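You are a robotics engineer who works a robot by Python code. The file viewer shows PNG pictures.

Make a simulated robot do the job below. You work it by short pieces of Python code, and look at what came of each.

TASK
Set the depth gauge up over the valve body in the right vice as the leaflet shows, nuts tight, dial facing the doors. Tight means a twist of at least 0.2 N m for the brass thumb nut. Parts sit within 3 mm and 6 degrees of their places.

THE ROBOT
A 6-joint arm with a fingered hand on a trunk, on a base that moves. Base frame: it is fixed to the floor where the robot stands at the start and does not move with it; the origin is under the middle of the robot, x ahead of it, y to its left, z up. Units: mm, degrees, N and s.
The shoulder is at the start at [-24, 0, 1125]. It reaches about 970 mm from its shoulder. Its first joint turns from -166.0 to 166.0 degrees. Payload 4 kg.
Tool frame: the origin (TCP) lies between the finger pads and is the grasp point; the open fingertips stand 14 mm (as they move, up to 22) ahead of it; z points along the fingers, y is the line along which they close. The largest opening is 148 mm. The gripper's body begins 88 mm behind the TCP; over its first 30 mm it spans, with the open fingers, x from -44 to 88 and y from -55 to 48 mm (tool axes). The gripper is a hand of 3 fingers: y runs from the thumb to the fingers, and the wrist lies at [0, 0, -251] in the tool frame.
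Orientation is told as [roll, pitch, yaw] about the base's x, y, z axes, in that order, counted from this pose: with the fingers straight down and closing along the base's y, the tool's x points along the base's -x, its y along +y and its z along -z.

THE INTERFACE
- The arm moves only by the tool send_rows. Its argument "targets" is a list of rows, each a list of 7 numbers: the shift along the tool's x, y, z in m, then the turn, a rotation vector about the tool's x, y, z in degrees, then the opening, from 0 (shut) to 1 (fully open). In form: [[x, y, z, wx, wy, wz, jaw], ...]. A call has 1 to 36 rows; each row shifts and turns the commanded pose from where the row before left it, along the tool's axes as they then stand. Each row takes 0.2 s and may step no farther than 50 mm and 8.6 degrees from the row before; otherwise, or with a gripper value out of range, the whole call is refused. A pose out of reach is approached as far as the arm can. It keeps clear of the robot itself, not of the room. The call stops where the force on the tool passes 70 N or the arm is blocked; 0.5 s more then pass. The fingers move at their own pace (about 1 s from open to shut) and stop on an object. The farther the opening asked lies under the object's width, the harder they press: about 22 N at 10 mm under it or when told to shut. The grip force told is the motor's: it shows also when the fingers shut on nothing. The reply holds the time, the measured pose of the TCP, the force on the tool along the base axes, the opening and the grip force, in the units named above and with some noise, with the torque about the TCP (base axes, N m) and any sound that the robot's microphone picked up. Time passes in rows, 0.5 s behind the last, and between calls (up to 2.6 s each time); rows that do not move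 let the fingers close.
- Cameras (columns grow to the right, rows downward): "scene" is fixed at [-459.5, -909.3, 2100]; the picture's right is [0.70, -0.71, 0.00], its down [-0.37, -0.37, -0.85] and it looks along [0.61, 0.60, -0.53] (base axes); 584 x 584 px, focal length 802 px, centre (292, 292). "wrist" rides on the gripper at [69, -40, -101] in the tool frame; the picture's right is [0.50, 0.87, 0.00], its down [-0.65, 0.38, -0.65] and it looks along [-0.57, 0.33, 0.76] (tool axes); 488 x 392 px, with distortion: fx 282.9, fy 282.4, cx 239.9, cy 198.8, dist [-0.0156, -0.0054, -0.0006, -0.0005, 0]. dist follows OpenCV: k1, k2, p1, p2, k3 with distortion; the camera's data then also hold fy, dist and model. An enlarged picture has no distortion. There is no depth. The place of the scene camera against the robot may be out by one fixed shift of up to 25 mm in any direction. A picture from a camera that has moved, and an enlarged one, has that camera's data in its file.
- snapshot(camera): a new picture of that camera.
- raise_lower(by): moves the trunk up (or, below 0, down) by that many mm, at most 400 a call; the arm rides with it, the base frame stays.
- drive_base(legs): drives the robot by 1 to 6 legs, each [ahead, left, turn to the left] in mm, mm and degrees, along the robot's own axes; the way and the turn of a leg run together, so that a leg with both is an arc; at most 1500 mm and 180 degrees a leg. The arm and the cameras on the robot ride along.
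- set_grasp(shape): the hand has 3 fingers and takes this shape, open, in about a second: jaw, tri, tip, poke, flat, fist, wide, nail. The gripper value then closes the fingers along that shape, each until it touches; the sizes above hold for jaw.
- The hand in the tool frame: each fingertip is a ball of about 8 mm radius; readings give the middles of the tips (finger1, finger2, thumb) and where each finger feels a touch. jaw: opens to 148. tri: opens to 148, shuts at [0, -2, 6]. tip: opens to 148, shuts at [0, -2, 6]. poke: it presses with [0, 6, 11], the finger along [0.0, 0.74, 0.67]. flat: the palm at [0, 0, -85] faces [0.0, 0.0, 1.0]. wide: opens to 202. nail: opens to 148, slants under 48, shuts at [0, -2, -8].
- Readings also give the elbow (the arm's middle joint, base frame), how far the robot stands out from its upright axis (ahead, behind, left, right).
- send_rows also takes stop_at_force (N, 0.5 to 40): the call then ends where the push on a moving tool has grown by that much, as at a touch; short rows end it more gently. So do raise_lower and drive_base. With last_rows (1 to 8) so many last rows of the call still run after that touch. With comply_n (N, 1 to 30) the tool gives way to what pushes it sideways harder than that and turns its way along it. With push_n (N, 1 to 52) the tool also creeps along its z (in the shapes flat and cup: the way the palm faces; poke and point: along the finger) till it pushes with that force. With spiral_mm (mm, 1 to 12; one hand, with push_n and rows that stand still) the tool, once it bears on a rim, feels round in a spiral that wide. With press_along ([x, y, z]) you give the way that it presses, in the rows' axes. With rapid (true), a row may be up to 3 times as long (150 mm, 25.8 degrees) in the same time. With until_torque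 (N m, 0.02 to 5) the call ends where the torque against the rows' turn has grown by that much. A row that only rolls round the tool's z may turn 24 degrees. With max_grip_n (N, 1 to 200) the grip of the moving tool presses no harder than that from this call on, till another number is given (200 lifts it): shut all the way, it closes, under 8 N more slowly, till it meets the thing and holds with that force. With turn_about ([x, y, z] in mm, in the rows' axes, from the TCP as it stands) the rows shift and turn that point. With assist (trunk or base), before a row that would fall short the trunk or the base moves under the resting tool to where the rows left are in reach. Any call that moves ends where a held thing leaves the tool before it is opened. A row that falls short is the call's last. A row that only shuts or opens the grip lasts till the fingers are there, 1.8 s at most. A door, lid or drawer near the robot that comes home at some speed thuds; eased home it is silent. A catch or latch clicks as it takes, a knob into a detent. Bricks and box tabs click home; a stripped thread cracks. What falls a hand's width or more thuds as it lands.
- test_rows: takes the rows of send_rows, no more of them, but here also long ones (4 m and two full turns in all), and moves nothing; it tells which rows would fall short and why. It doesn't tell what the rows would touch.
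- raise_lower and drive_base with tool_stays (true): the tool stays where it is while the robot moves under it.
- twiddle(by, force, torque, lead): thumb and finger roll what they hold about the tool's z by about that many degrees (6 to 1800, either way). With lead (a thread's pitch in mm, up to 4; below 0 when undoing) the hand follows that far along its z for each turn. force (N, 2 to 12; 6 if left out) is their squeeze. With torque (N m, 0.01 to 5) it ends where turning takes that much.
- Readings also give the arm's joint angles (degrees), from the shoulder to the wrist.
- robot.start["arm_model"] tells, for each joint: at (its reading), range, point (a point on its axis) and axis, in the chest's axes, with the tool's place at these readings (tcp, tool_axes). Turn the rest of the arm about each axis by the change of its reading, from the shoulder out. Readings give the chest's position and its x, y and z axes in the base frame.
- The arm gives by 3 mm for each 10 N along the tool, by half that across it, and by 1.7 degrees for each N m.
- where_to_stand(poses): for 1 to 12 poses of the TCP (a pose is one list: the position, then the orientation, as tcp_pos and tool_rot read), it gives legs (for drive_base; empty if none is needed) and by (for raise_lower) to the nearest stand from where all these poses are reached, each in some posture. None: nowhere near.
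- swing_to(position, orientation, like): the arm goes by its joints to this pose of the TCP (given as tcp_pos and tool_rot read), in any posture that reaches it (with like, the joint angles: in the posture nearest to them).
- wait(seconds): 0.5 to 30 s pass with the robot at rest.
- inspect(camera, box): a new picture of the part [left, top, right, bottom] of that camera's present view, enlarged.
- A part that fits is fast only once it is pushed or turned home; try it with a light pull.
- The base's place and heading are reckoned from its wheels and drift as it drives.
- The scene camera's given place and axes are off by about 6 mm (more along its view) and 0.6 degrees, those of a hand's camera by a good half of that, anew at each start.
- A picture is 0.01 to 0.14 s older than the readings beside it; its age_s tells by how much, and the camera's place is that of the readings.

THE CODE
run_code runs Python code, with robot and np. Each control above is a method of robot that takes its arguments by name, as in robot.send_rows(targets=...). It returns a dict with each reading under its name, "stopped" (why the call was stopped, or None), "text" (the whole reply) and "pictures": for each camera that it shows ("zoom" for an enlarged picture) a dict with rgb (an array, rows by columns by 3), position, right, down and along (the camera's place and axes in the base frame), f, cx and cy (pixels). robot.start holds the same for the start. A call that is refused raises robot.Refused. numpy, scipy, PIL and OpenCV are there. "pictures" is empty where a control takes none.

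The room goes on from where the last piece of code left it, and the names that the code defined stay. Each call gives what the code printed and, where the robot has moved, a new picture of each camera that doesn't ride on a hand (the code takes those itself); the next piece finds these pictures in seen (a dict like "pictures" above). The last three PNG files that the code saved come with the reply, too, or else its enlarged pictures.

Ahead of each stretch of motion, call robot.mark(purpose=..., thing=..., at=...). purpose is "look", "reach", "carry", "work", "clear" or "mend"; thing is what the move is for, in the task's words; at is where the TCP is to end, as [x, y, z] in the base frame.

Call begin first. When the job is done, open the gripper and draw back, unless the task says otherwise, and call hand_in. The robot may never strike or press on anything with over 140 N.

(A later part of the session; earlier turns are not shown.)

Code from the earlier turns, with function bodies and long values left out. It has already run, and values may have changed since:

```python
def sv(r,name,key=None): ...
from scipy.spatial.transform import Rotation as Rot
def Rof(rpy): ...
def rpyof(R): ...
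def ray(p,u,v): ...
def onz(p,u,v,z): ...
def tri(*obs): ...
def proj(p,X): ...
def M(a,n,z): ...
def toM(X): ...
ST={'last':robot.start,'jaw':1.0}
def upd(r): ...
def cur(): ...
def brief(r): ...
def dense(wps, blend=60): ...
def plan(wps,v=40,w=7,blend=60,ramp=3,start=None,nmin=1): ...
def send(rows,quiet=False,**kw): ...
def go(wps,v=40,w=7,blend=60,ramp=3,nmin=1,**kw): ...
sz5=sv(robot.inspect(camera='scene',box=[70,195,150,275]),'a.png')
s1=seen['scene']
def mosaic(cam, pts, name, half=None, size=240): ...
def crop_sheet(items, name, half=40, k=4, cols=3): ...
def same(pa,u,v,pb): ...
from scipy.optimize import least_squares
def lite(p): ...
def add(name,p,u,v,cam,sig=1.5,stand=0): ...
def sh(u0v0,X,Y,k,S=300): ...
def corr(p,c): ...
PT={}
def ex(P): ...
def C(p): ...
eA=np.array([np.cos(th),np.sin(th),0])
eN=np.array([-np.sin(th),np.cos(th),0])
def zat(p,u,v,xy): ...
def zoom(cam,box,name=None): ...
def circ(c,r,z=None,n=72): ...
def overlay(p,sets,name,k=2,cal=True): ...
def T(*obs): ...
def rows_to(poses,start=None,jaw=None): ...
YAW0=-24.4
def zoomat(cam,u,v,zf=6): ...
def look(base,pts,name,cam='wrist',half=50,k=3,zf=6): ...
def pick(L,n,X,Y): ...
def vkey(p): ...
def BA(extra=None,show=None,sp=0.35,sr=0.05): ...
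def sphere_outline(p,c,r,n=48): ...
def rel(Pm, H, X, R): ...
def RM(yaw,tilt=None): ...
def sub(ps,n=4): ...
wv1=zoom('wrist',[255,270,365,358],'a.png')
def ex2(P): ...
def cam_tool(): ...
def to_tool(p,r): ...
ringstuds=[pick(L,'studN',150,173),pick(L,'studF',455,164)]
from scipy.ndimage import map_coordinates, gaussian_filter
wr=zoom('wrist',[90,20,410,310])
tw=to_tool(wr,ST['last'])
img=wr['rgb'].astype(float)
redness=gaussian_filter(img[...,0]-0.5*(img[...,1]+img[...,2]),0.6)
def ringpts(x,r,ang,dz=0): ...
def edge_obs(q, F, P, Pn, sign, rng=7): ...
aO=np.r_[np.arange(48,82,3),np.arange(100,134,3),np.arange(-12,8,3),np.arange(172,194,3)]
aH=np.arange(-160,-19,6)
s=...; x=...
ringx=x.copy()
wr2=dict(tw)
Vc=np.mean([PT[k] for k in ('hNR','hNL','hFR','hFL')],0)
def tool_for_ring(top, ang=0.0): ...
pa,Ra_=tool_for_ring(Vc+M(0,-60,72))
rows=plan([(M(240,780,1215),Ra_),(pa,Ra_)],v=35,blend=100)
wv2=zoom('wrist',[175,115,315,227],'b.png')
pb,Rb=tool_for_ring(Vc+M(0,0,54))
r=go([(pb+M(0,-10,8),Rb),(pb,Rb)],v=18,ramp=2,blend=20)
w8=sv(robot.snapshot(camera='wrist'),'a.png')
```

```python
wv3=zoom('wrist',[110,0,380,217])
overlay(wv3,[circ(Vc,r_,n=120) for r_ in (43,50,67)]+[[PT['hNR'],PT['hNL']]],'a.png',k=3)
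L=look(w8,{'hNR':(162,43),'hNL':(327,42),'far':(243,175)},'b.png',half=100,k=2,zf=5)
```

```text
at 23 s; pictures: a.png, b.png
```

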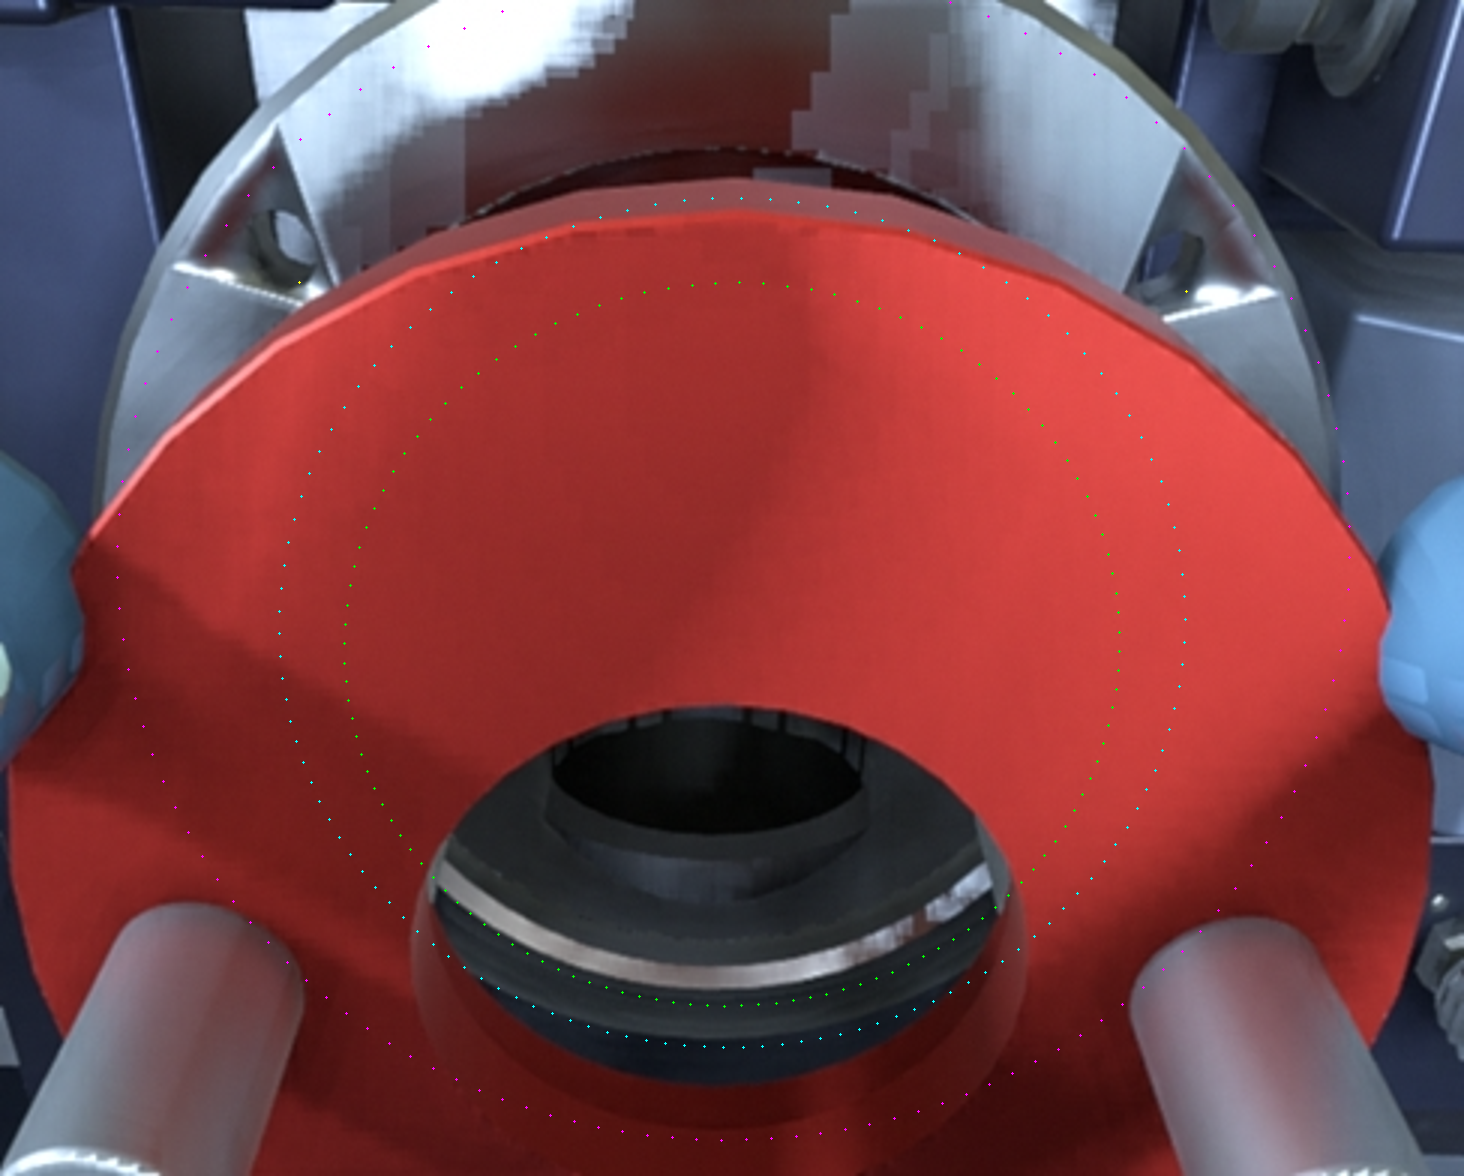

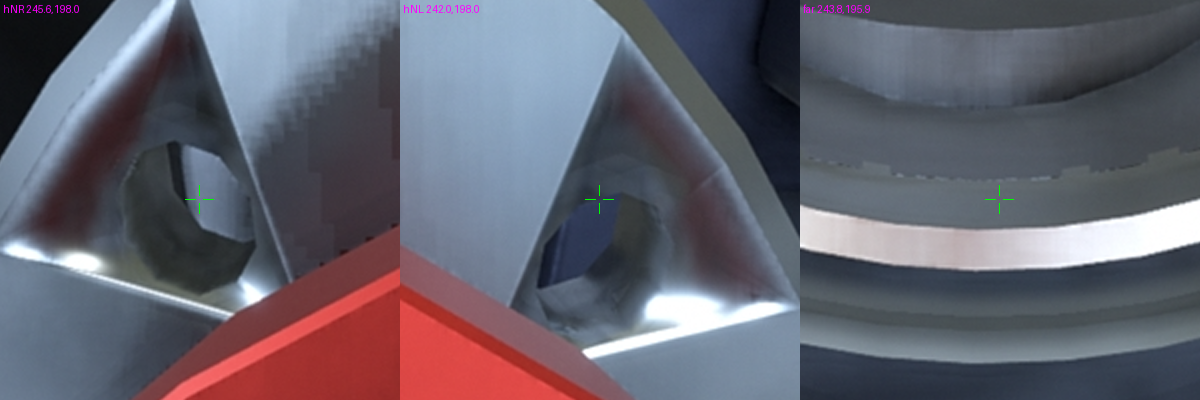

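```python
add('hNR',*pick(L,'hNR',190,217),'w',3); add('hNL',*pick(L,'hNL',603,265),'w',3)
def ex3(P):
    c=np.mean([P[k] for k in ('hNR','hNL','hFR','hFL')],0); Rz=Rot.from_euler('z',90,degrees=True).as_matrix()
    sq=[P[k]-c for k in ('hNR','hFR','hFL','hNL')]
    return ex2(P)+list(np.concatenate([(Rz@sq[i]-sq[i+1])[:2]/.3 for i in range(3)]))
s=BA(ex3,show=['hNR','hNL','hFR','hFL'])
Vc=np.mean([PT[k] for k in ('hNR','hNL','hFR','hFL')],0); print(toM(Vc))
def cmodel(c): return [circ(c,49,n=120),circ(c,65.5,n=160),circ(c,67.5,c[2]-2,n=160),circ(c,43,c[2]-5,n=120),[PT[k] for k in ('hNR','hNL','hFR','hFL')]]
overlay(wv3,cmodel(Vc),'a.png',k=3); overlay(wv1,cmodel(Vc),'b.png',k=3); overlay(sz5,cmodel(Vc),'c.png',k=2)
```

```text
stand -1 [-9.68, -4.62, 0.08, -0.1]
hFL [ 572.6  856.7 1132. ] M [ 167.5 1016.7 1132. ] sd [0.8 1.1 2.6]
hFR [ 648.2  822.1 1132. ] M [ 250.7 1016.4 1132. ] sd [0.8 1.  2.6]
hNL [ 538.1  781.1 1131.8] M [ 167.3  933.6 1131.8] sd [0.6 0.8 2.6]
hNR [ 613.5  746.5 1131.9] M [ 250.3  933.2 1131.9] sd [0.7 0.7 2.6]
cost 22.5 n 77 max 2.2 w [-4.17, 0.26, 1.0, -0.25, 0.05, -0.21] [0.51, 1.58, 1.9, 0.06, 0.07, 0.09] s [0.5, -10.31, 4.7, 0.17, 0.52, -0.36]
[ 209.   975.  1131.9]
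at 23 s; pictures: a.png, b.png, c.png
```

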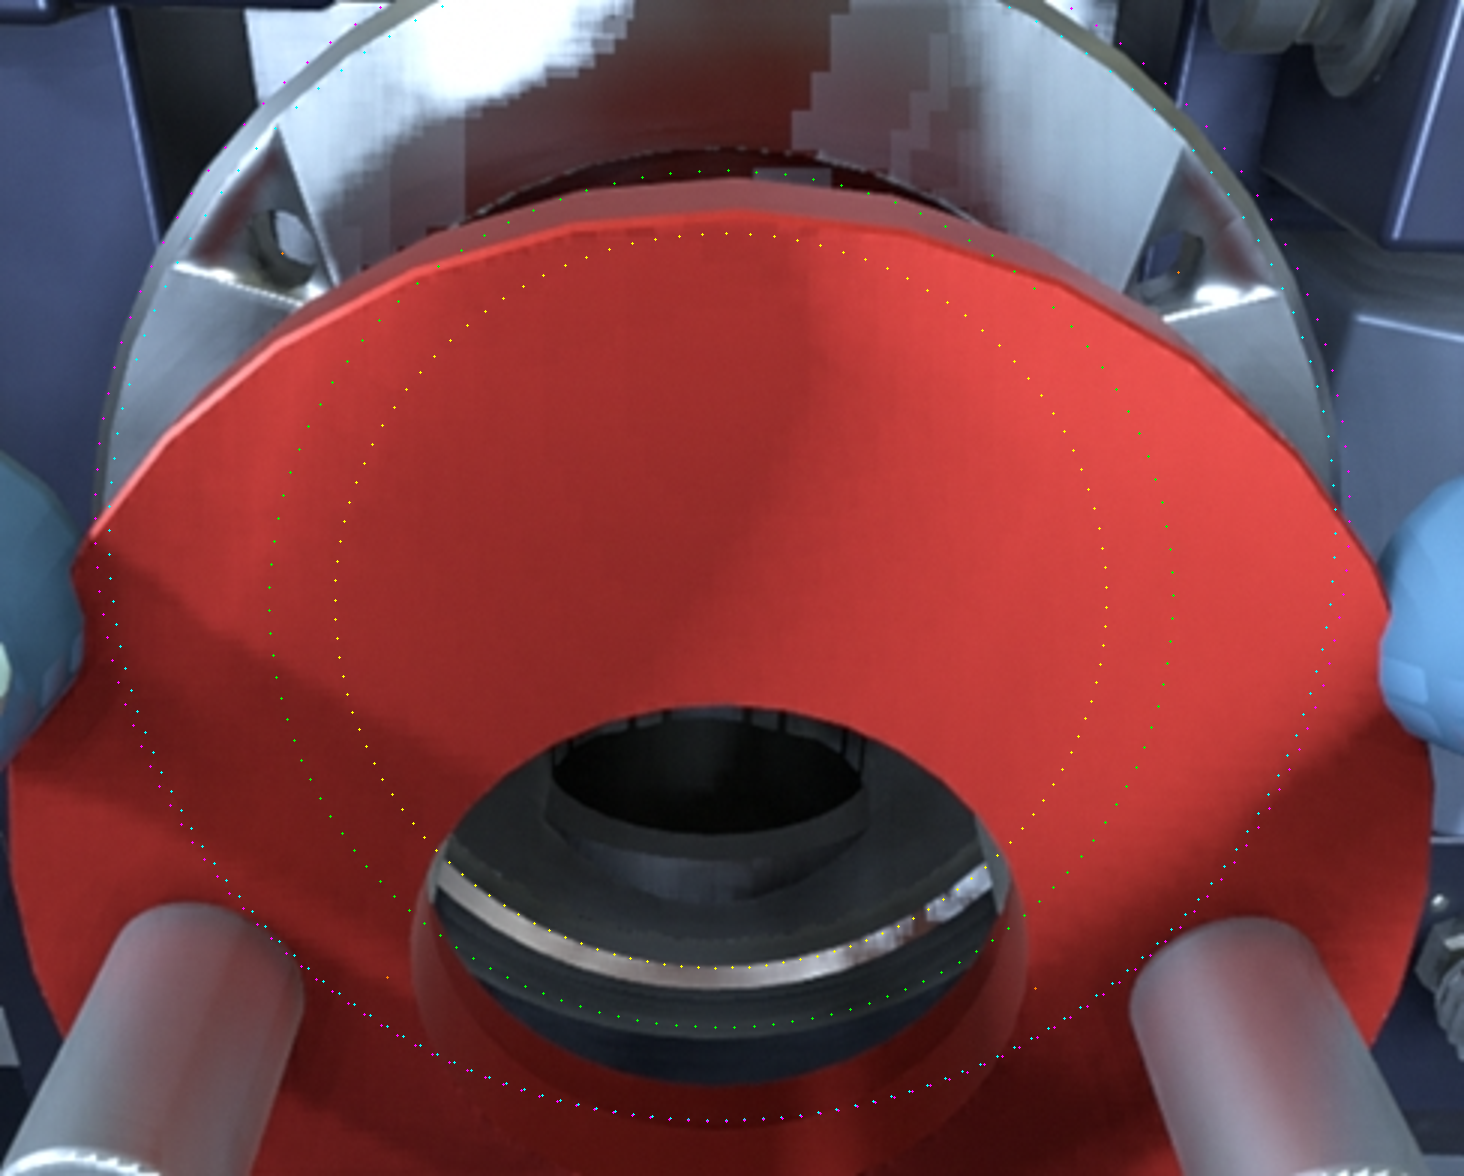

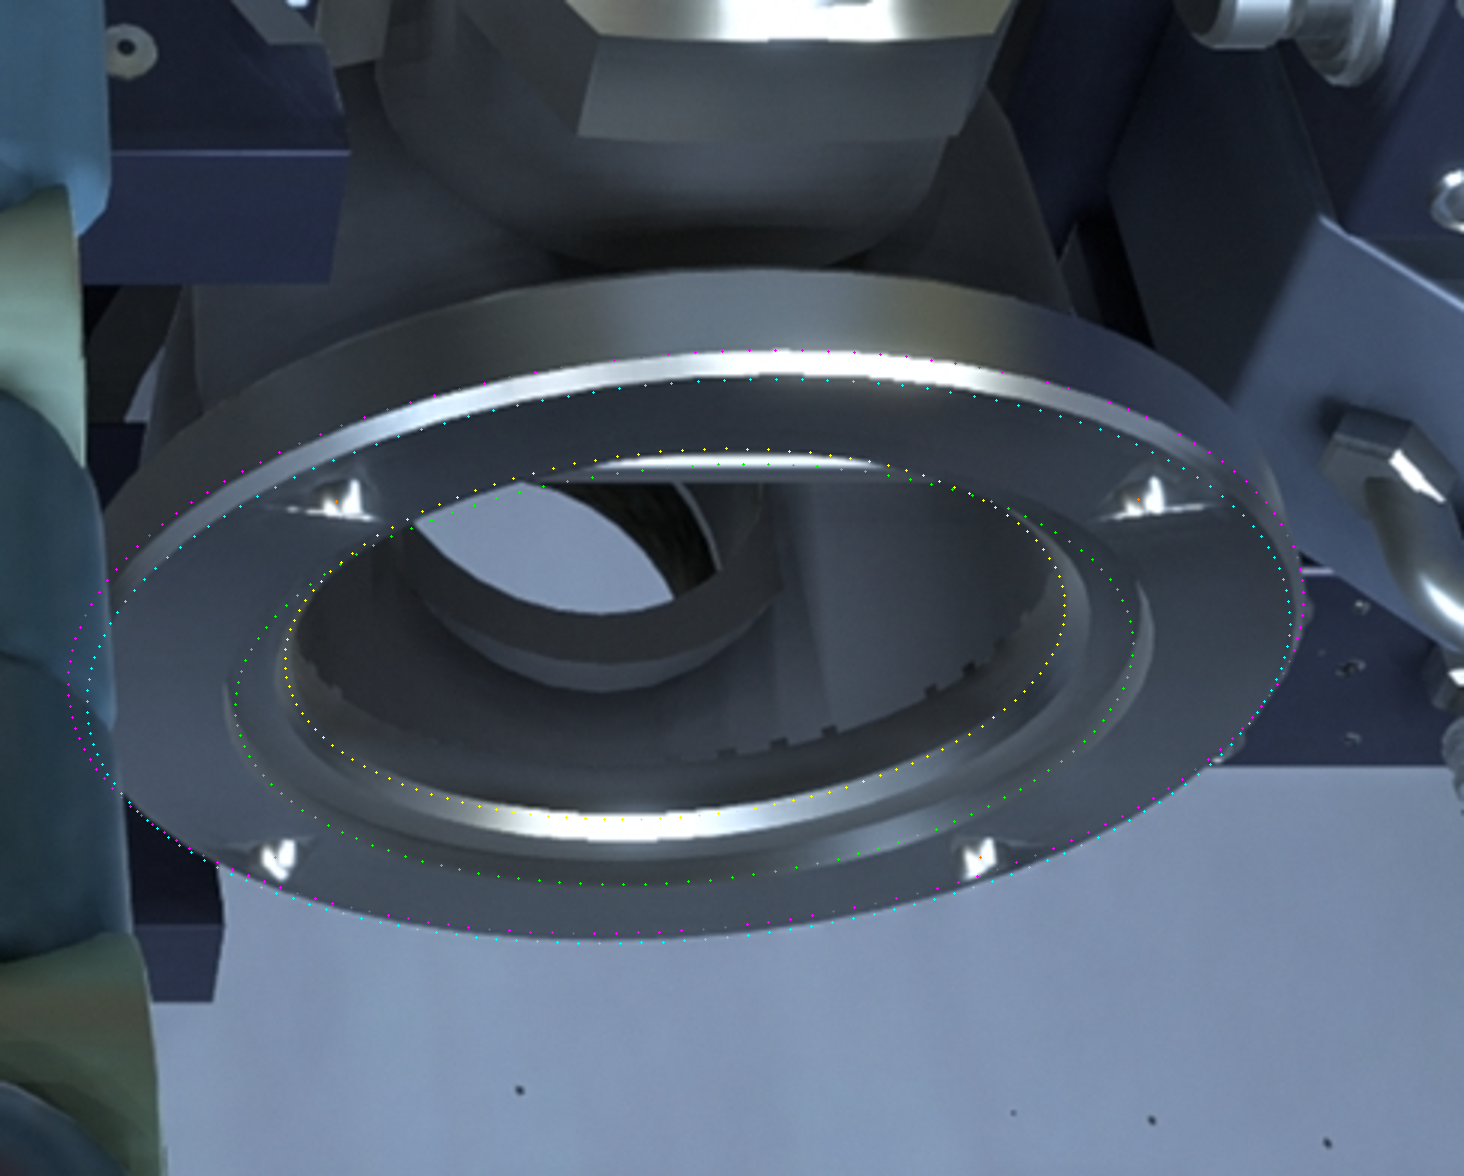

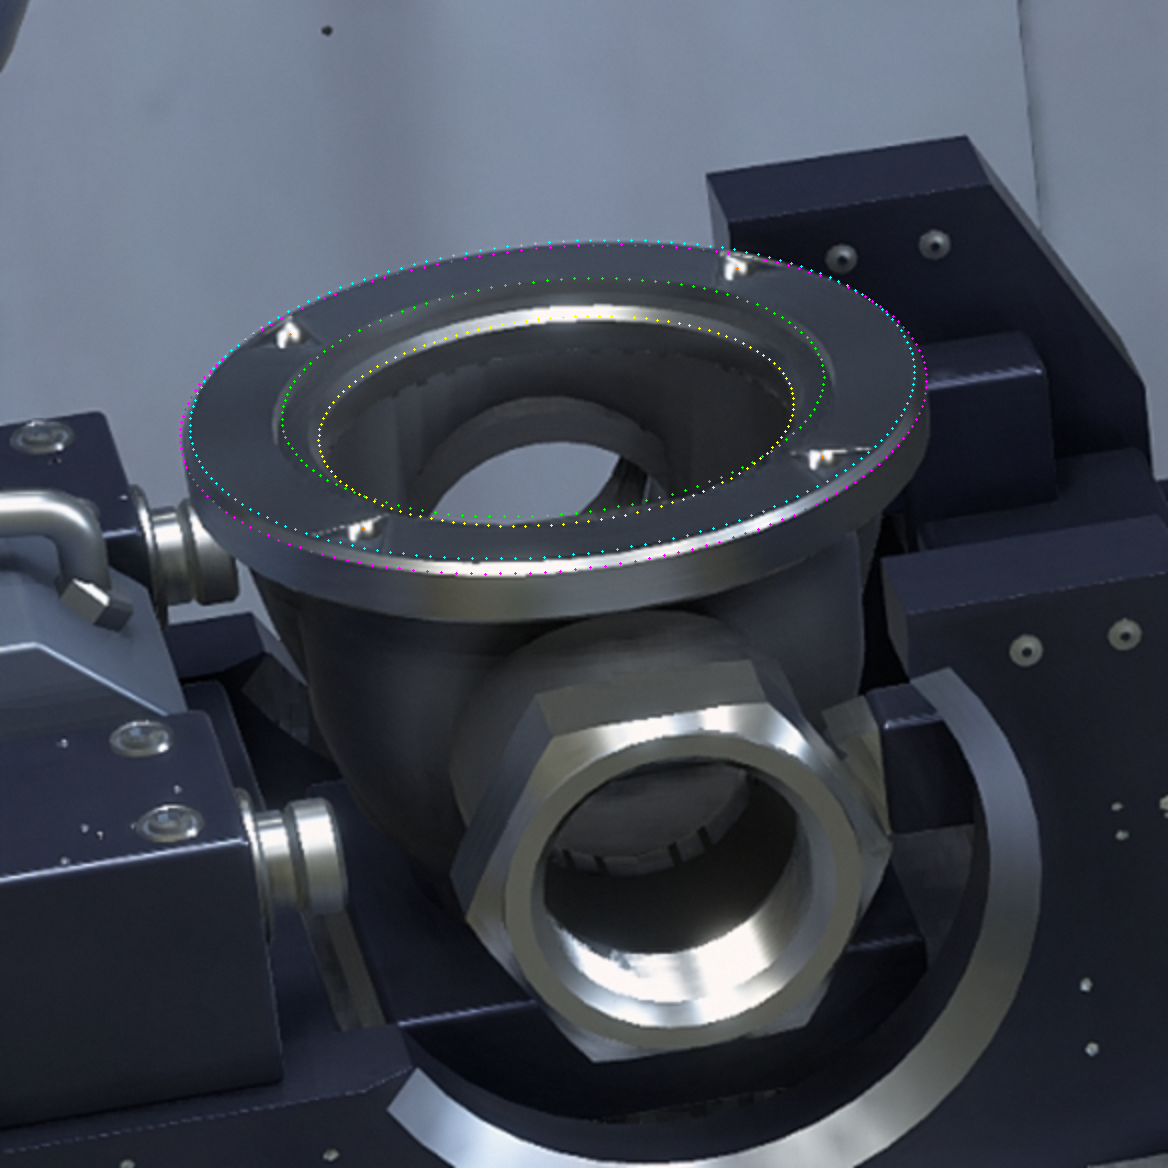

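```python
hs=[onz(C(p),u,v,1132) for p,u,v in (pick(L,'hNR',190,217),pick(L,'hNL',603,265))]
print([toM(h) for h in hs])
Vnow=M(209.6,974.3,1132)
p1,R1=tool_for_ring(Vnow+M(0,0,42),-0.4); p2,_=tool_for_ring(Vnow+M(0,0,9),-0.4)
robot.mark(purpose='carry',thing='red ring of the depth gauge',at=[float(v) for v in p2])
r=go([(p1,R1),(p2,R1)],v=4,ramp=1,blend=4,stop_at_force=6); print(toM(r['tcp_pos']),r.get('touch'))
w9=sv(robot.snapshot(camera='wrist'),'a.png')
```

```text
[array([ 250.4,  933. , 1132. ]), array([ 167.8,  933.5, 1132. ])]
stopped: stopped in row 12: the force on the tool changed by as much as was asked; the commanded pose now lies on the row's line, as far along as the tool got | clock=25.7 tcp_pos=[592.3, 804.5, 1149.1] tool_rot=[-0.1, -0.1, 35.6] force=[-1.9, -0.1, -4.7] ft_torque=[0.05, 0.08, 0.0] width=109.3 gripper_force=18.5 joint angles=[-36.8, 36.8, 0.0, 61.4, -2.5, 78.7, -65.2]
[ 207.1  977.3 1149.1] [[47.7, 27.9, 6.1], [-50.9, 28.6, 5.9], [0.0, -59.4, 4.4]]
at 26 s; pictures: scene, a.png
```

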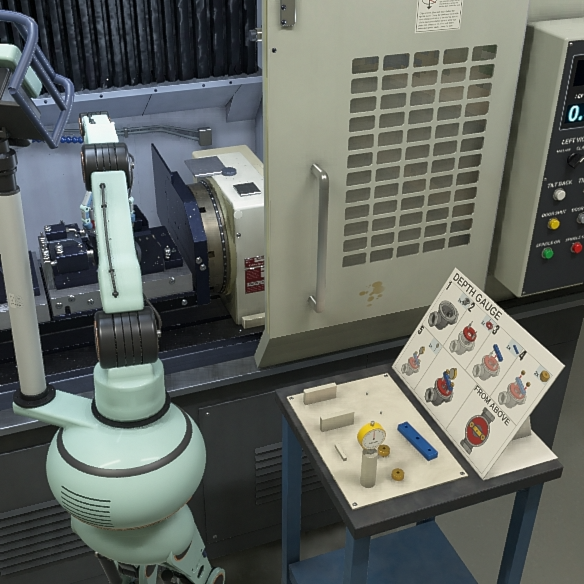

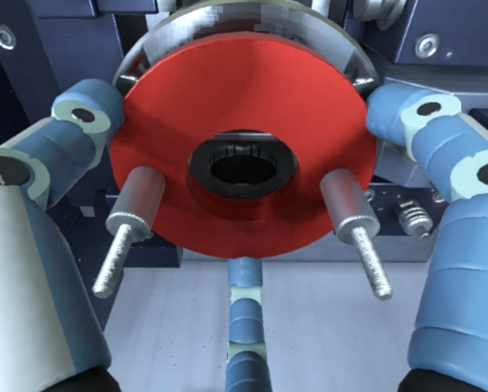

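```python
wv4=zoom('wrist',[100,0,390,233])
def fit_flange(p,c0,angs,r0=67.5,dz=-2,rng=6,fixz=True):
    q=C(p); F=gaussian_filter(p['rgb'].astype(float).mean(2),0.7); x=np.array(c0,float)
    def pts(x,r): 
        a_=np.radians(angs+YAW0); return np.c_[x[0]+r*np.cos(a_),x[1]+r*np.sin(a_),np.full(len(a_),x[2]+dz)]
    for it in range(3):
        E=edge_obs(q,F,pts(x,r0),pts(x,r0+1),0,rng)
        s=least_squares(lambda x:np.r_[((proj(q,pts(x,r0))-E[:,:2])*E[:,2:4]).sum(1),(x[2]-c0[2])*(10 if fixz else .2)],x,loss='soft_l1'); x=s.x
    return x,np.round(s.fun,1)
angs=np.r_[np.arange(-150,-30,5.)]
for fz in (True,False):
    x,f=fit_flange(wv4,Vnow,angs,65.7,0,fixz=fz); print(toM(x),f)
p_,R_=cur(); rc=p_+R_@ringx[:3]; print('ring top centre',toM(rc))
overlay(wv4,[circ(x,65.7,n=160),circ(x,67.5,x[2]-2,n=160),circ(rc,58,n=120)],'a.png',k=3)
```

```text
[ 209.2  973.7 1132. ] [ 5.8 -0.6 -0.  -0.5 -0.   0.5  0.  -1.9 -1.3 -2.3 -0.3  4.4  5.6  4.9
  0.5  0.2  0.8 -4.  -0.2 -0.1 -0.4 -1.2 -0.6  5.2  0.1]
[ 209.3  973.7 1132.5] [ 6.1 -0.5 -0.2 -0.4 -0.2  0.5 -0.2  0.3 -1.4 -2.6 -0.5  4.3  5.4  4.8
  0.3  0.3 -2.  -3.9 -0.   0.1 -0.1 -0.7 -0.2  5.7  0.1]
ring top centre [ 209.2  976.2 1146.7]
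at 26 s; pictures: a.png
```

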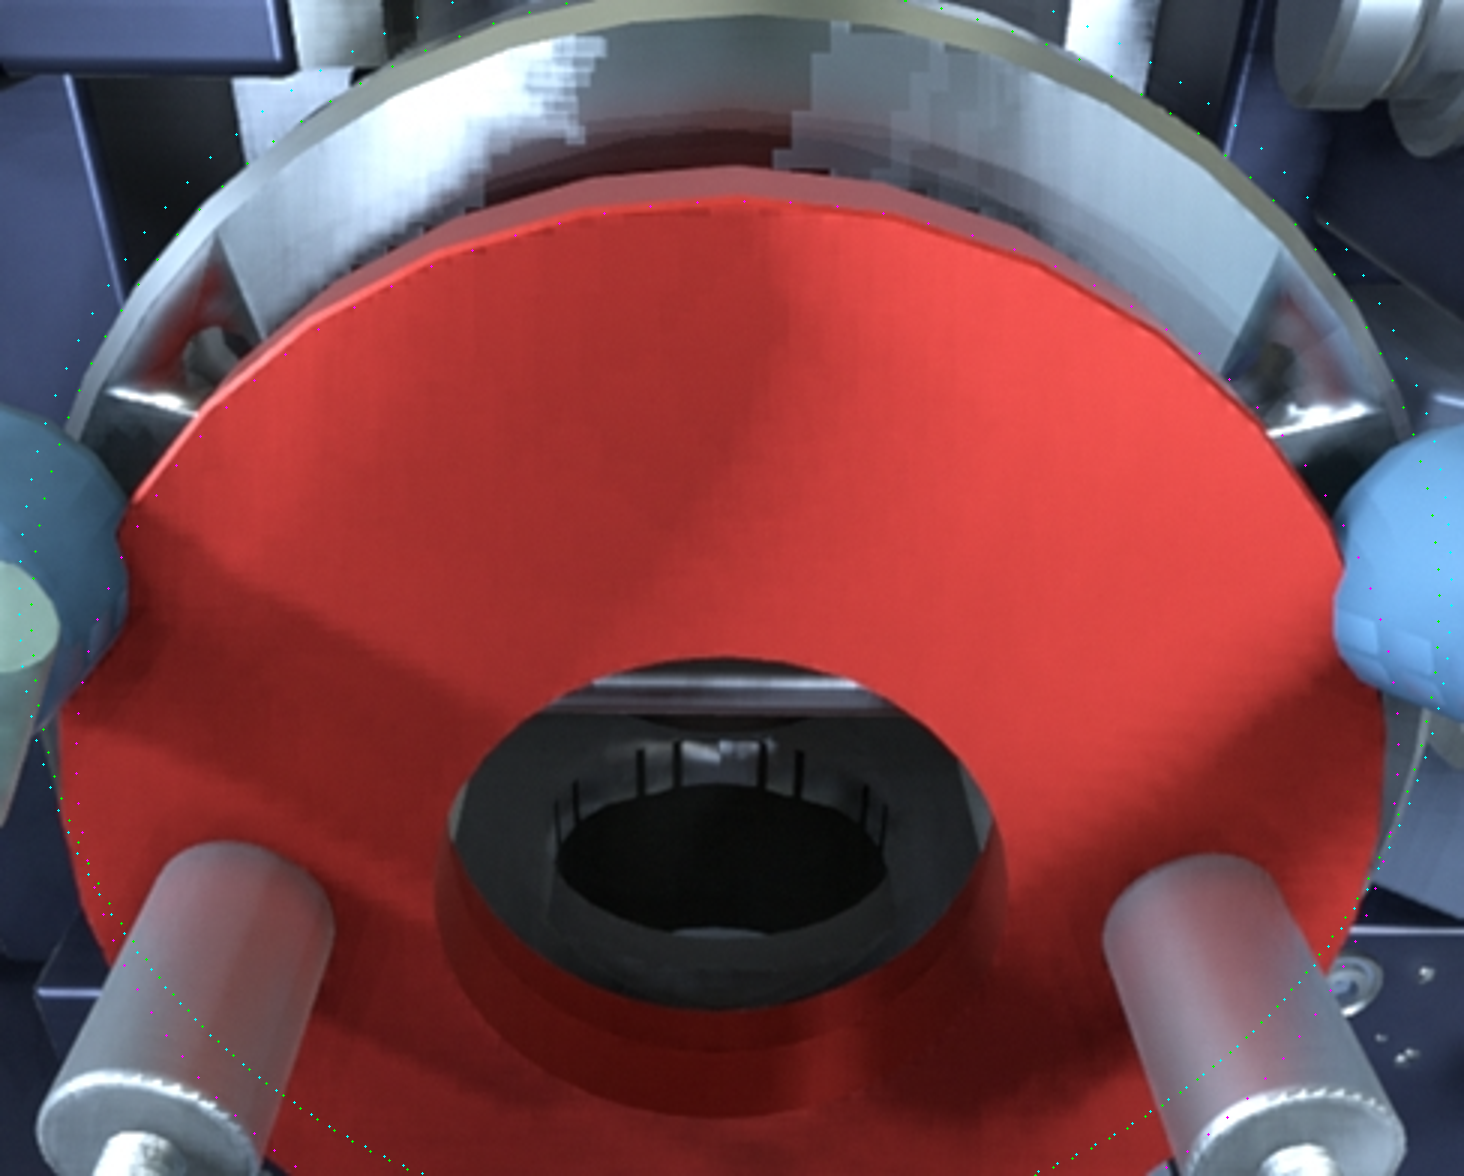

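```python
def fit2(p,c0,angs,fixz,rng=2.5):
    q=C(p); img=gaussian_filter(p['rgb'].astype(float),(0.7,0.7,0)); F=img[...,2]; x=np.array(c0,float)
    def pts(x,r,dz):
        a_=np.radians(angs+YAW0); return np.c_[x[0]+r*np.cos(a_),x[1]+r*np.sin(a_),np.full(len(a_),x[2]+dz)]
    ed=[(65.6,0),(67.5,-2)]
    for it in range(4):
        E=[edge_obs(q,F,pts(x,r_,dz),pts(x,r_+1,dz),0,rng) for r_,dz in ed]
        s=least_squares(lambda x:np.concatenate([((proj(q,pts(x,r_,dz))-e[:,:2])*e[:,2:4]).sum(1) for e,(r_,dz) in zip(E,ed)]+[[(x[2]-c0[2])*(10 if fixz else .2)]]),x,loss='soft_l1'); x=s.x
    return x,np.round(s.fun,1)
for c0 in (M(209.3,975.5,1132),M(209.3,974.5,1130)):
    x,f=fit2(wv4,c0,angs,False); print(toM(x),np.abs(f).mean())
overlay(wv4,[circ(x,65.6,n=160),circ(x,67.5,x[2]-2,n=160),circ(rc,58,n=120)],'a.png',k=3)
x3,f=fit2(wv3,M(209.6,974.5,1132),np.r_[np.arange(-175,-120,3.),np.arange(-60,-5,3.)],False); print('previous view',toM(x3),np.abs(f).mean())
```

```text
[ 209.2  975.6 1130.9] 0.9714285714285714
[ 209.2  975.4 1129.7] 0.9306122448979592
previous view [ 209.5  975.3 1132.2] 1.0012987012987011
at 26 s; pictures: a.png
```

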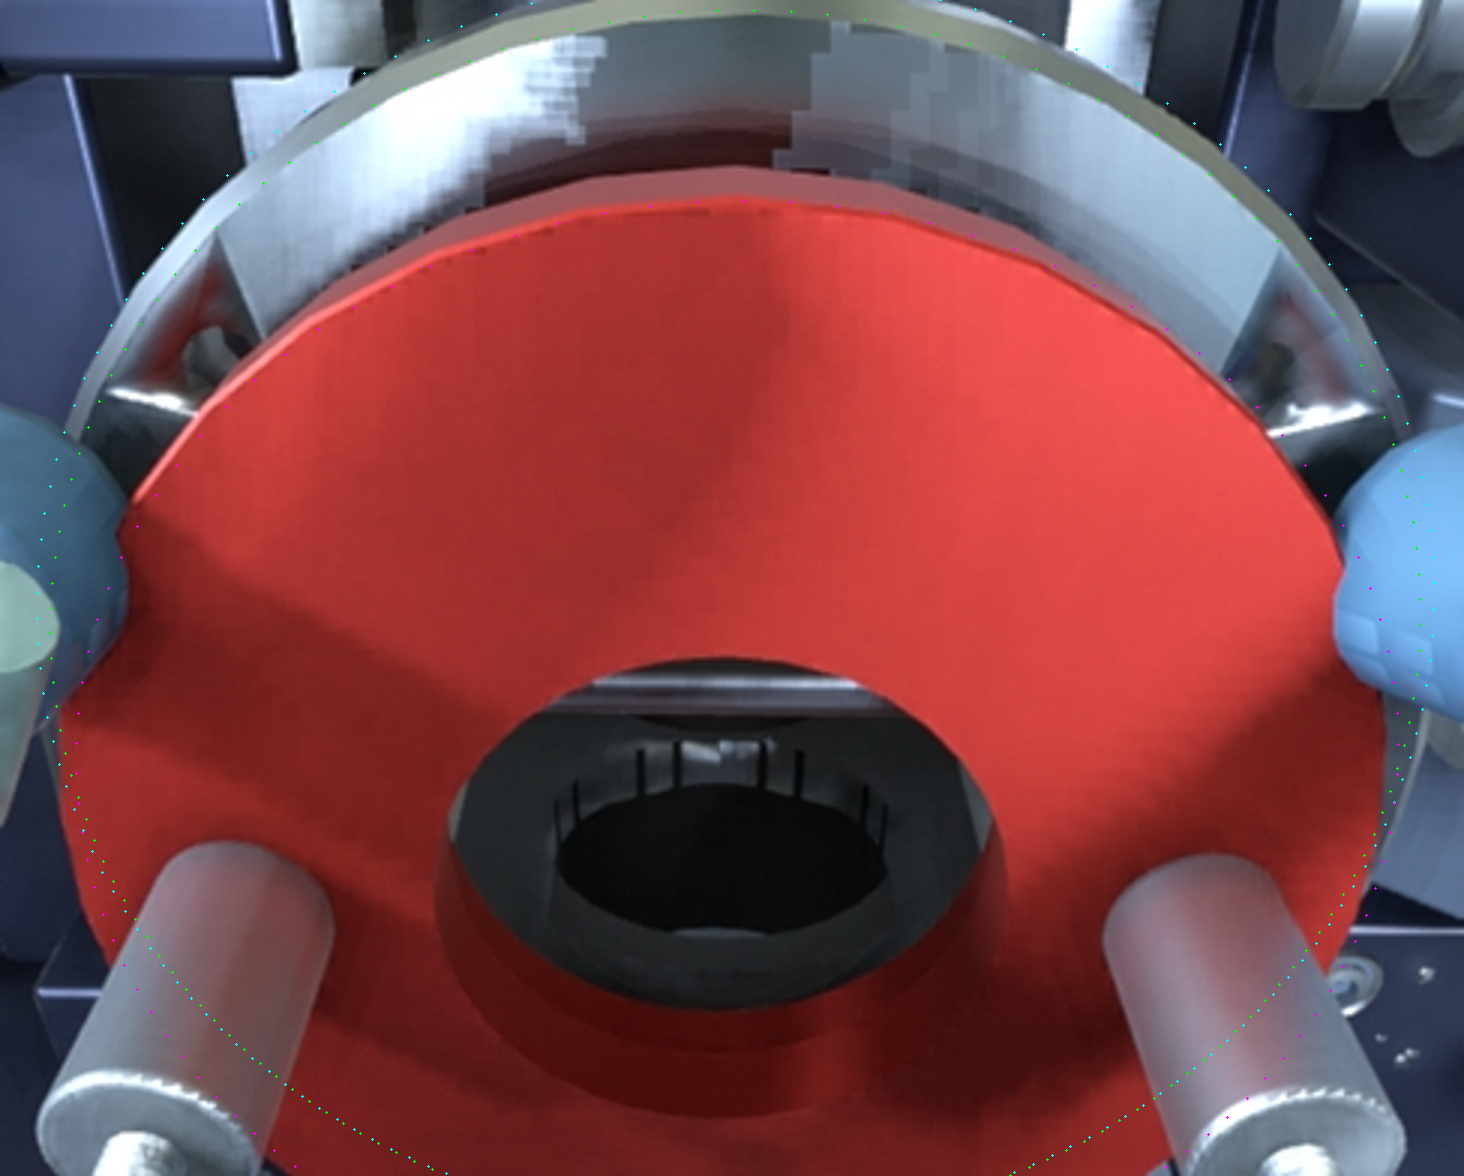

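```python
p_,R_=cur()
r=go([(p_+M(0,-1,-1),R_),(p_+M(0,-1,-9),R_)],v=1.2,ramp=0,blend=1,stop_at_force=9); print(toM(r['tcp_pos']),r.get('touch'),r['fingertips'])
w9=sv(robot.snapshot(camera='wrist'),'a.png')
```

```text
stopped: stopped in row 8: the force on the tool changed by as much as was asked; the commanded pose now lies on the row's line, as far along as the tool got | clock=27.8 tcp_pos=[591.1, 802.8, 1144.9] tool_rot=[0.2, 0.3, 35.8] force=[-1.3, 3.6, -3.2] ft_torque=[0.08, 0.09, 0.02] width=108.6 gripper_force=18.2 joint angles=[-36.7, 36.7, 0.0, 62.4, -2.1, 78.0, -65.6]
[ 206.7  975.3 1144.9] [[47.6, 28.4, 7.5], [-51.7, 28.5, 5.8], [-0.4, -58.9, 4.9]] [[52.3, 30.2, 5.5], [-55.9, 31.0, 6.1], [0.5, -63.6, 6.7]]
at 28 s; pictures: scene, a.png
```

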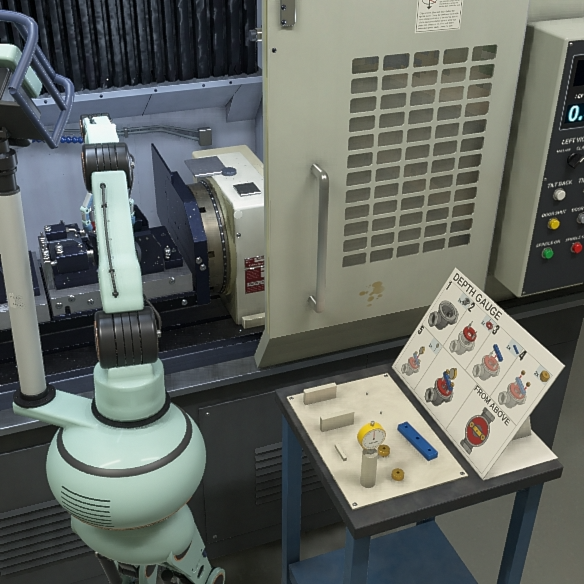

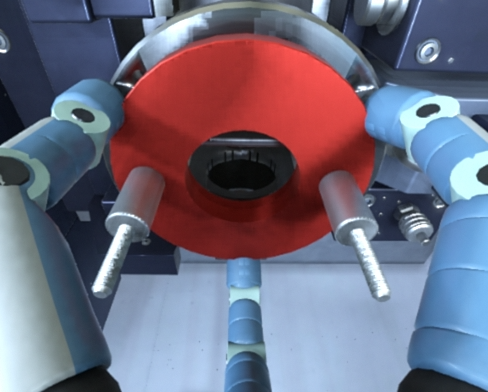

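```python
p_,R_=cur()
robot.mark(purpose='clear',thing='red ring of the depth gauge',at=[float(v) for v in p_+M(0,-10,85)])
rows=[[0,0,0,0,0,0,0.80],[0,0,-0.001,0,0,0,0.9]]
ST['jaw']=0.9
rows+=plan([(p_+M(0,0,70),R_,0.9),(p_+M(0,-10,85),R_,0.9)],v=28,ramp=2,blend=15,start=(p_+[0,0,1],R_))
r=send(rows); print(toM(r['tcp_pos']))
w10=sv(robot.snapshot(camera='wrist'),'a.png')
```

```text
stopped: None | clock=30.4 tcp_pos=[586.3, 793.6, 1229.8] tool_rot=[-0.3, 0.3, 35.4] force=[0.2, 0.8, 0.1] ft_torque=[0.01, 0.01, 0.0] width=132.7 gripper_force=0.1 joint angles=[-37.2, 34.7, 0.0, 51.9, -2.5, 90.6, -65.1]
[ 206.1  964.9 1229.8]
at 30 s; pictures: scene, a.png
```

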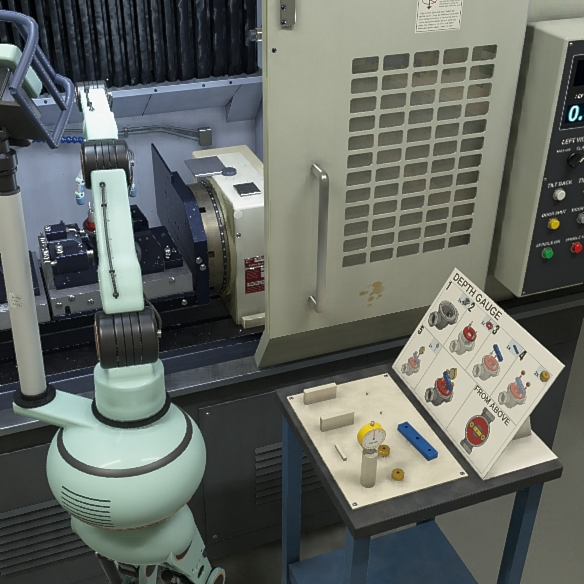

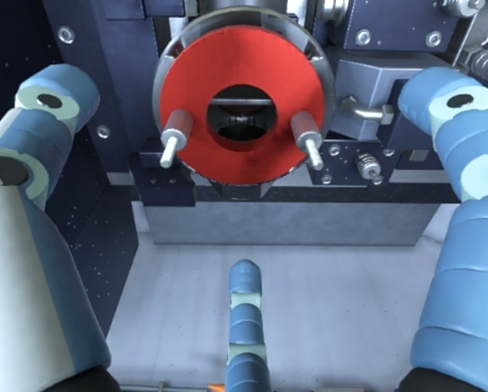

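```python
wr3=zoom('wrist',[125,0,365,193])
L=look(w10,{'sR':(165,163),'sL':(318,165)},'b.png',half=75,k=2)
def wring(x,r,ang,dz=0):
    Rr=Rot.from_rotvec(np.radians(x[3]*eA+x[4]*eN)).as_matrix()@Rot.from_euler('z',YAW0+x[5],degrees=True).as_matrix()
    a_=np.radians(np.atleast_1d(ang)); return np.c_[r*np.cos(a_),r*np.sin(a_),np.full(len(a_),dz)]@Rr.T+x[:3]
x=np.r_[M(209.3,975.4,1142),0,0,-0.3]
overlay(wr3,[wring(x,58,np.arange(0,360,4)),wring(x,25.8,np.arange(0,360,6)),circ(M(209.3,975.4,1132),65.6,n=120),wring(x,42.95,[0,180],57.6)],'a.png',k=3)
```

```text
at 30 s; pictures: b.png, a.png
```

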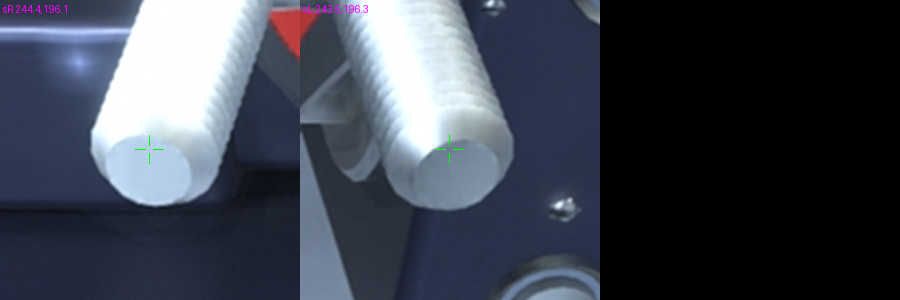

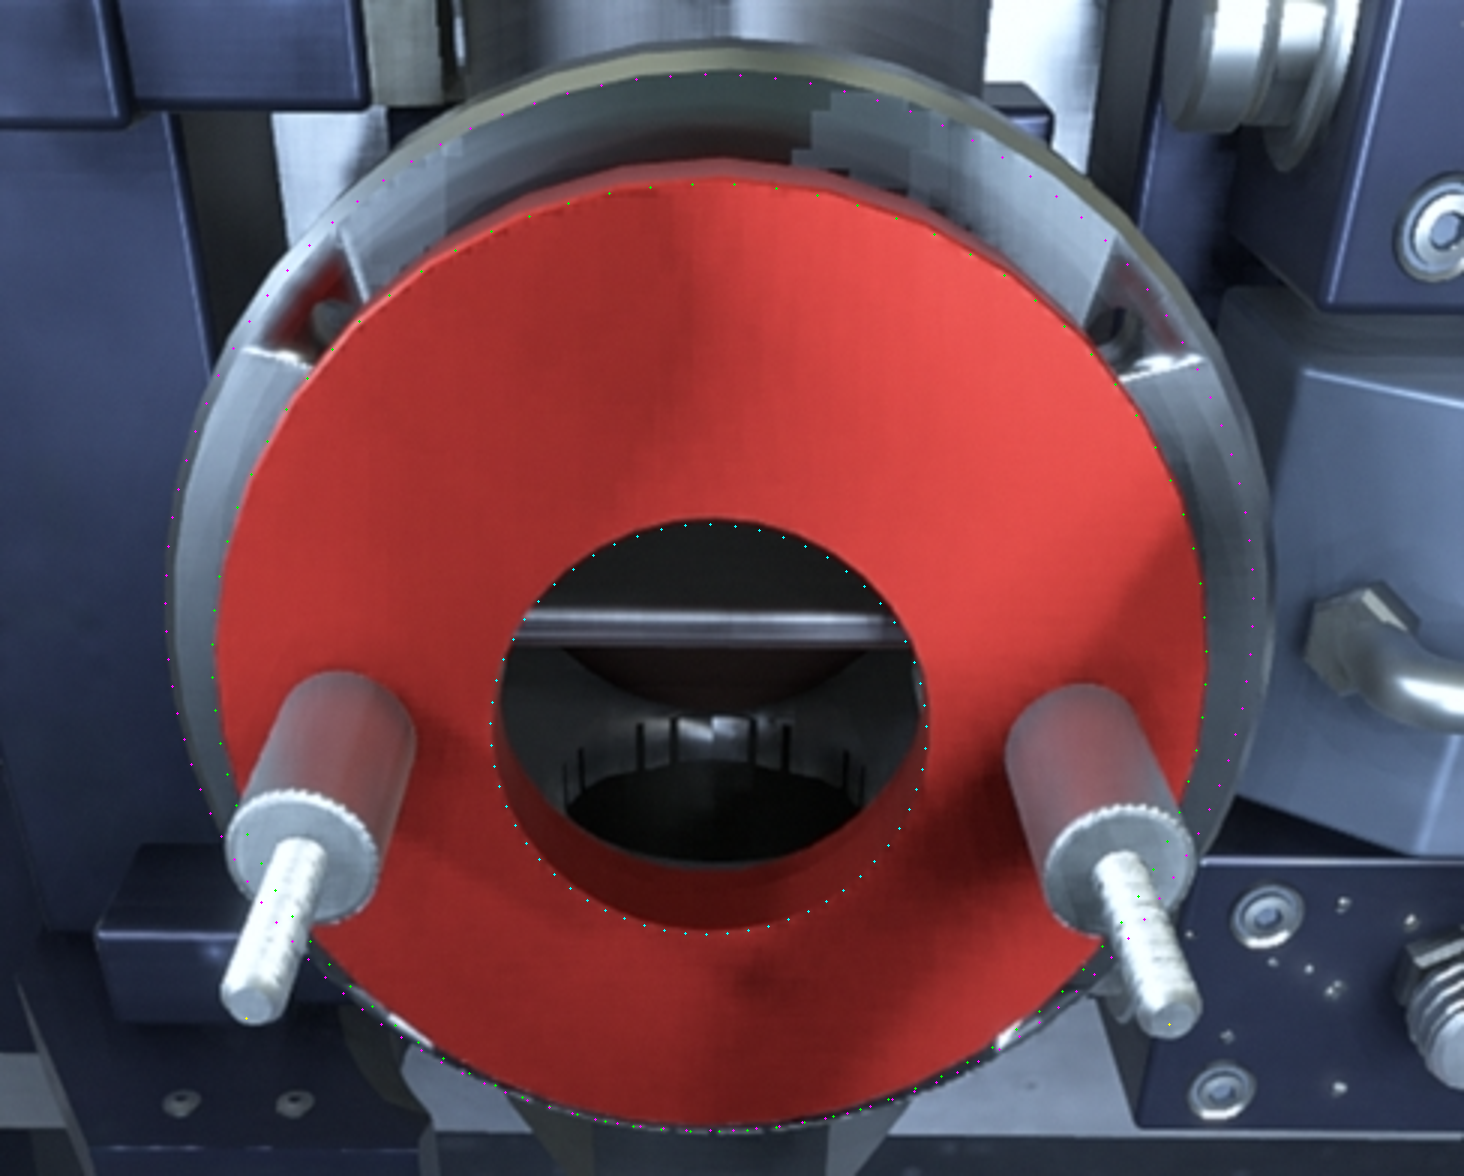

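```python
def fit_ring(p,x,studs,aO,aH):
    q=C(p); img=p['rgb'].astype(float); F=gaussian_filter(img[...,0]-0.5*(img[...,1]+img[...,2]),0.6)
    for it in range(3):
        E1=edge_obs(q,F,wring(x,58,aO),wring(x,59,aO),-1,4);E2=edge_obs(q,F,wring(x,25.8,aH),wring(x,26.8,aH),1,4)
        def res(x):
            r=[((proj(q,wring(x,57.9,aO))-E1[:,:2])*E1[:,2:4]).sum(1)/.6,((proj(q,wring(x,25.8,aH))-E2[:,:2])*E2[:,2:4]).sum(1)/.6]
            for (pp,u,v),a_ in zip(studs,(0,180)): r.append((proj(C(pp),wring(x,42.95,a_,57.6))[0]-[u,v])/1.2)
            return np.concatenate(r)
        s=least_squares(res,x,loss='soft_l1');x=s.x
    return x,s.cost
studs=[pick(L,'sR',149,170),pick(L,'sL',457,174)]
xr,cst=fit_ring(wr3,x,studs,np.r_[np.arange(48,133,3),np.arange(-25,5,3),np.arange(176,205,3)],np.arange(-160,-19,6))
print(toM(xr[:3]),np.round(xr[3:],2).tolist(),cst,[toM(q) for q in wring(xr,42.95,[0,180],57.6)])
add('sR',*studs[0],'w',1.5);add('sL',*studs[1],'w',1.5)
sbar=zoom('scene',[385,410,450,475],'a.png')
sdial=zoom('scene',[335,412,420,497],'b.png')
```

```text
[ 209.   974.9 1141.2] [-0.02, -0.17, -0.93] 5.626450639736562 [array([ 251.8,  974.3, 1199. ]), array([ 165.9,  975.7, 1198.7])]
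at 30 s; pictures: a.png, b.png
```

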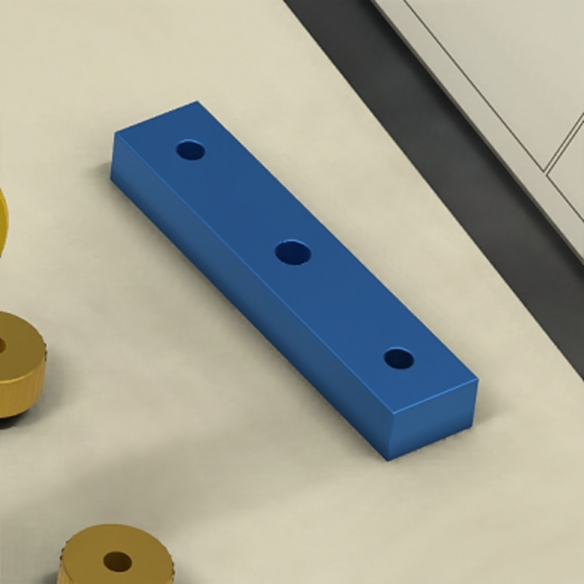

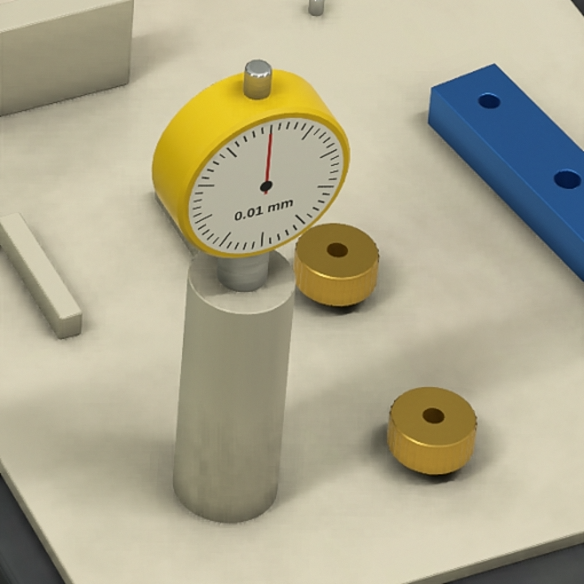

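```python
zT=PT['scr1'][2]-1.0; print('tray',zT, PT['barhole1'],toM(PT['barhole1']))
q=C(sbar)
c0=onz(q,387,461,zT); print('bar corner bottom',toM(c0),'top z',zat(q,392,414,c0))
zb=zat(q,392,414,c0)[0]
cs=[onz(q,u,v,zb) for u,v in [(115,133),(198,101),(478,379),(392,414)]]; print([toM(c_) for c_ in cs],[np.linalg.norm(cs[i]-cs[(i+1)%4]).round(1) for i in range(4)])
bh=[onz(q,u,v,zb) for u,v in [(190.5,150),(293,252),(398.5,358)]]; print([toM(h) for h in bh],np.linalg.norm(bh[0]-bh[2]))
print('hole dia',np.linalg.norm(onz(q,176,150,zb)-onz(q,205,150,zb)),np.linalg.norm(onz(q,275,252,zb)-onz(q,311,252,zb)))
q=C(sdial)
pb_=onz(q,226,487,zT); print('holder base',toM(pb_),'dia',np.linalg.norm(onz(q,174,487,zT)-onz(q,278,487,zT)))
print('holder top',zat(q,241,278,pb_),'cap top',zat(q,258,68,pb_),'cap base',zat(q,257,88,pb_))
print('px per mm',q['f']/((pb_+[0,0,110]-q['position'])@q['along']))
for z in (zT+14,zT+17,zT+20):
    print(z,[toM(onz(q,u,v,z)) for u,v in [(337,250),(433,415)]],np.linalg.norm(onz(q,389,415,z)-onz(q,477,415,z)))
```

```text
tray 889.3966042886777 [ 724.  -127.9  904.1] [712.2 182.6 904.1]
bar corner bottom [712.4  80.6 889.4] top z (np.float64(904.5134881922604), 0.29392201024109554)
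[array([697.2, 194.6, 904.5]), array([722.6, 198.1, 904.5]), array([737.7,  84.1, 904.5]), array([712.2,  80.7, 904.5])] [np.float64(25.6), np.float64(115.0), np.float64(25.7), np.float64(114.9)]
[array([712. , 182.2, 904.5]), array([717.8, 139.8, 904.5]), array([723.4,  97.3, 904.5])] 85.6793693421534
hole dia 7.29138914287681 8.893474272071824
holder base [562.3  68.3 889.4] dia 31.722546423329035
holder top (np.float64(974.4502177801521), 0.6200014712601171) cap top (np.float64(1055.567092159334), 0.6591755485633687) cap base (np.float64(1048.0465117758627), 0.4780165460657623)
px per mm 3.399202753472994
903.3966042886777 [array([633.6, 137.1, 903.4]), array([628. ,  61. , 903.4])] 26.9765273471712
906.3966042886777 [array([632. , 134.3, 906.4]), array([626.3,  58.4, 906.4])] 26.9092490356217
909.3966042886777 [array([630.3, 131.4, 909.4]), array([624.7,  55.7, 909.4])] 26.841970724071956
at 30 s; pictures: none, as the robot has not moved
```

```python
print('leaflet foot',[toM(onz(C(s1),u,v,882)) for u,v in [(393,367),(483,479)]])
barC=np.mean(bh,0); d=toM(bh[0]-bh[2]); barAng=np.degrees(np.arctan2(d[1],d[0])); print(toM(barC),barAng)
Rbar=RM(barAng-180)
pre=barC+Rbar[:,1]*5+[0,0,72]
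wps=[(M(235,760,1232),RM(40),0.7),(M(365,480,1195),RM(-10),0.5),(M(560,225,1110),RM(-60),0.45),(pre+M(-15,8,45),Rbar,0.45),(pre,Rbar,0.45)]
rows=plan(wps,v=45,w=8,blend=[130,130,80,25])
print(len(rows),robot.test_rows(targets=rows)['text'].split('\n')[0])
def trace(rows,start=None):
    p,R=start if start is not None else cur(); out=[]
    for q in rows:
        p=p+R@np.array(q[:3])*1000; R=R@Rot.from_rotvec(np.radians(q[3:6])).as_matrix(); out.append((p,R))
    return out
def doorclear(rows):
    best=1e9
    for p,R in trace(rows):
        for s_ in (0,-100,-251):
            m=toM(p+R[:,2]*s_); dx=max(519-m[0],0); dy=max(542-m[1],m[1]-660,0); best=min(best,np.hypot(dx,dy),np.hypot(m[0]-628,m[1]-490)-12)
    return round(best)
print('door clearance of the tool axis',doorclear(rows))
```

```text
leaflet foot [array([802.7, 418.8, 882. ]), array([799.8,  -0.8, 882. ])]
[717.7 139.8 904.5] 97.60183980895992
27 every row is in reach
door clearance of the tool axis 157
at 30 s; pictures: scene
```

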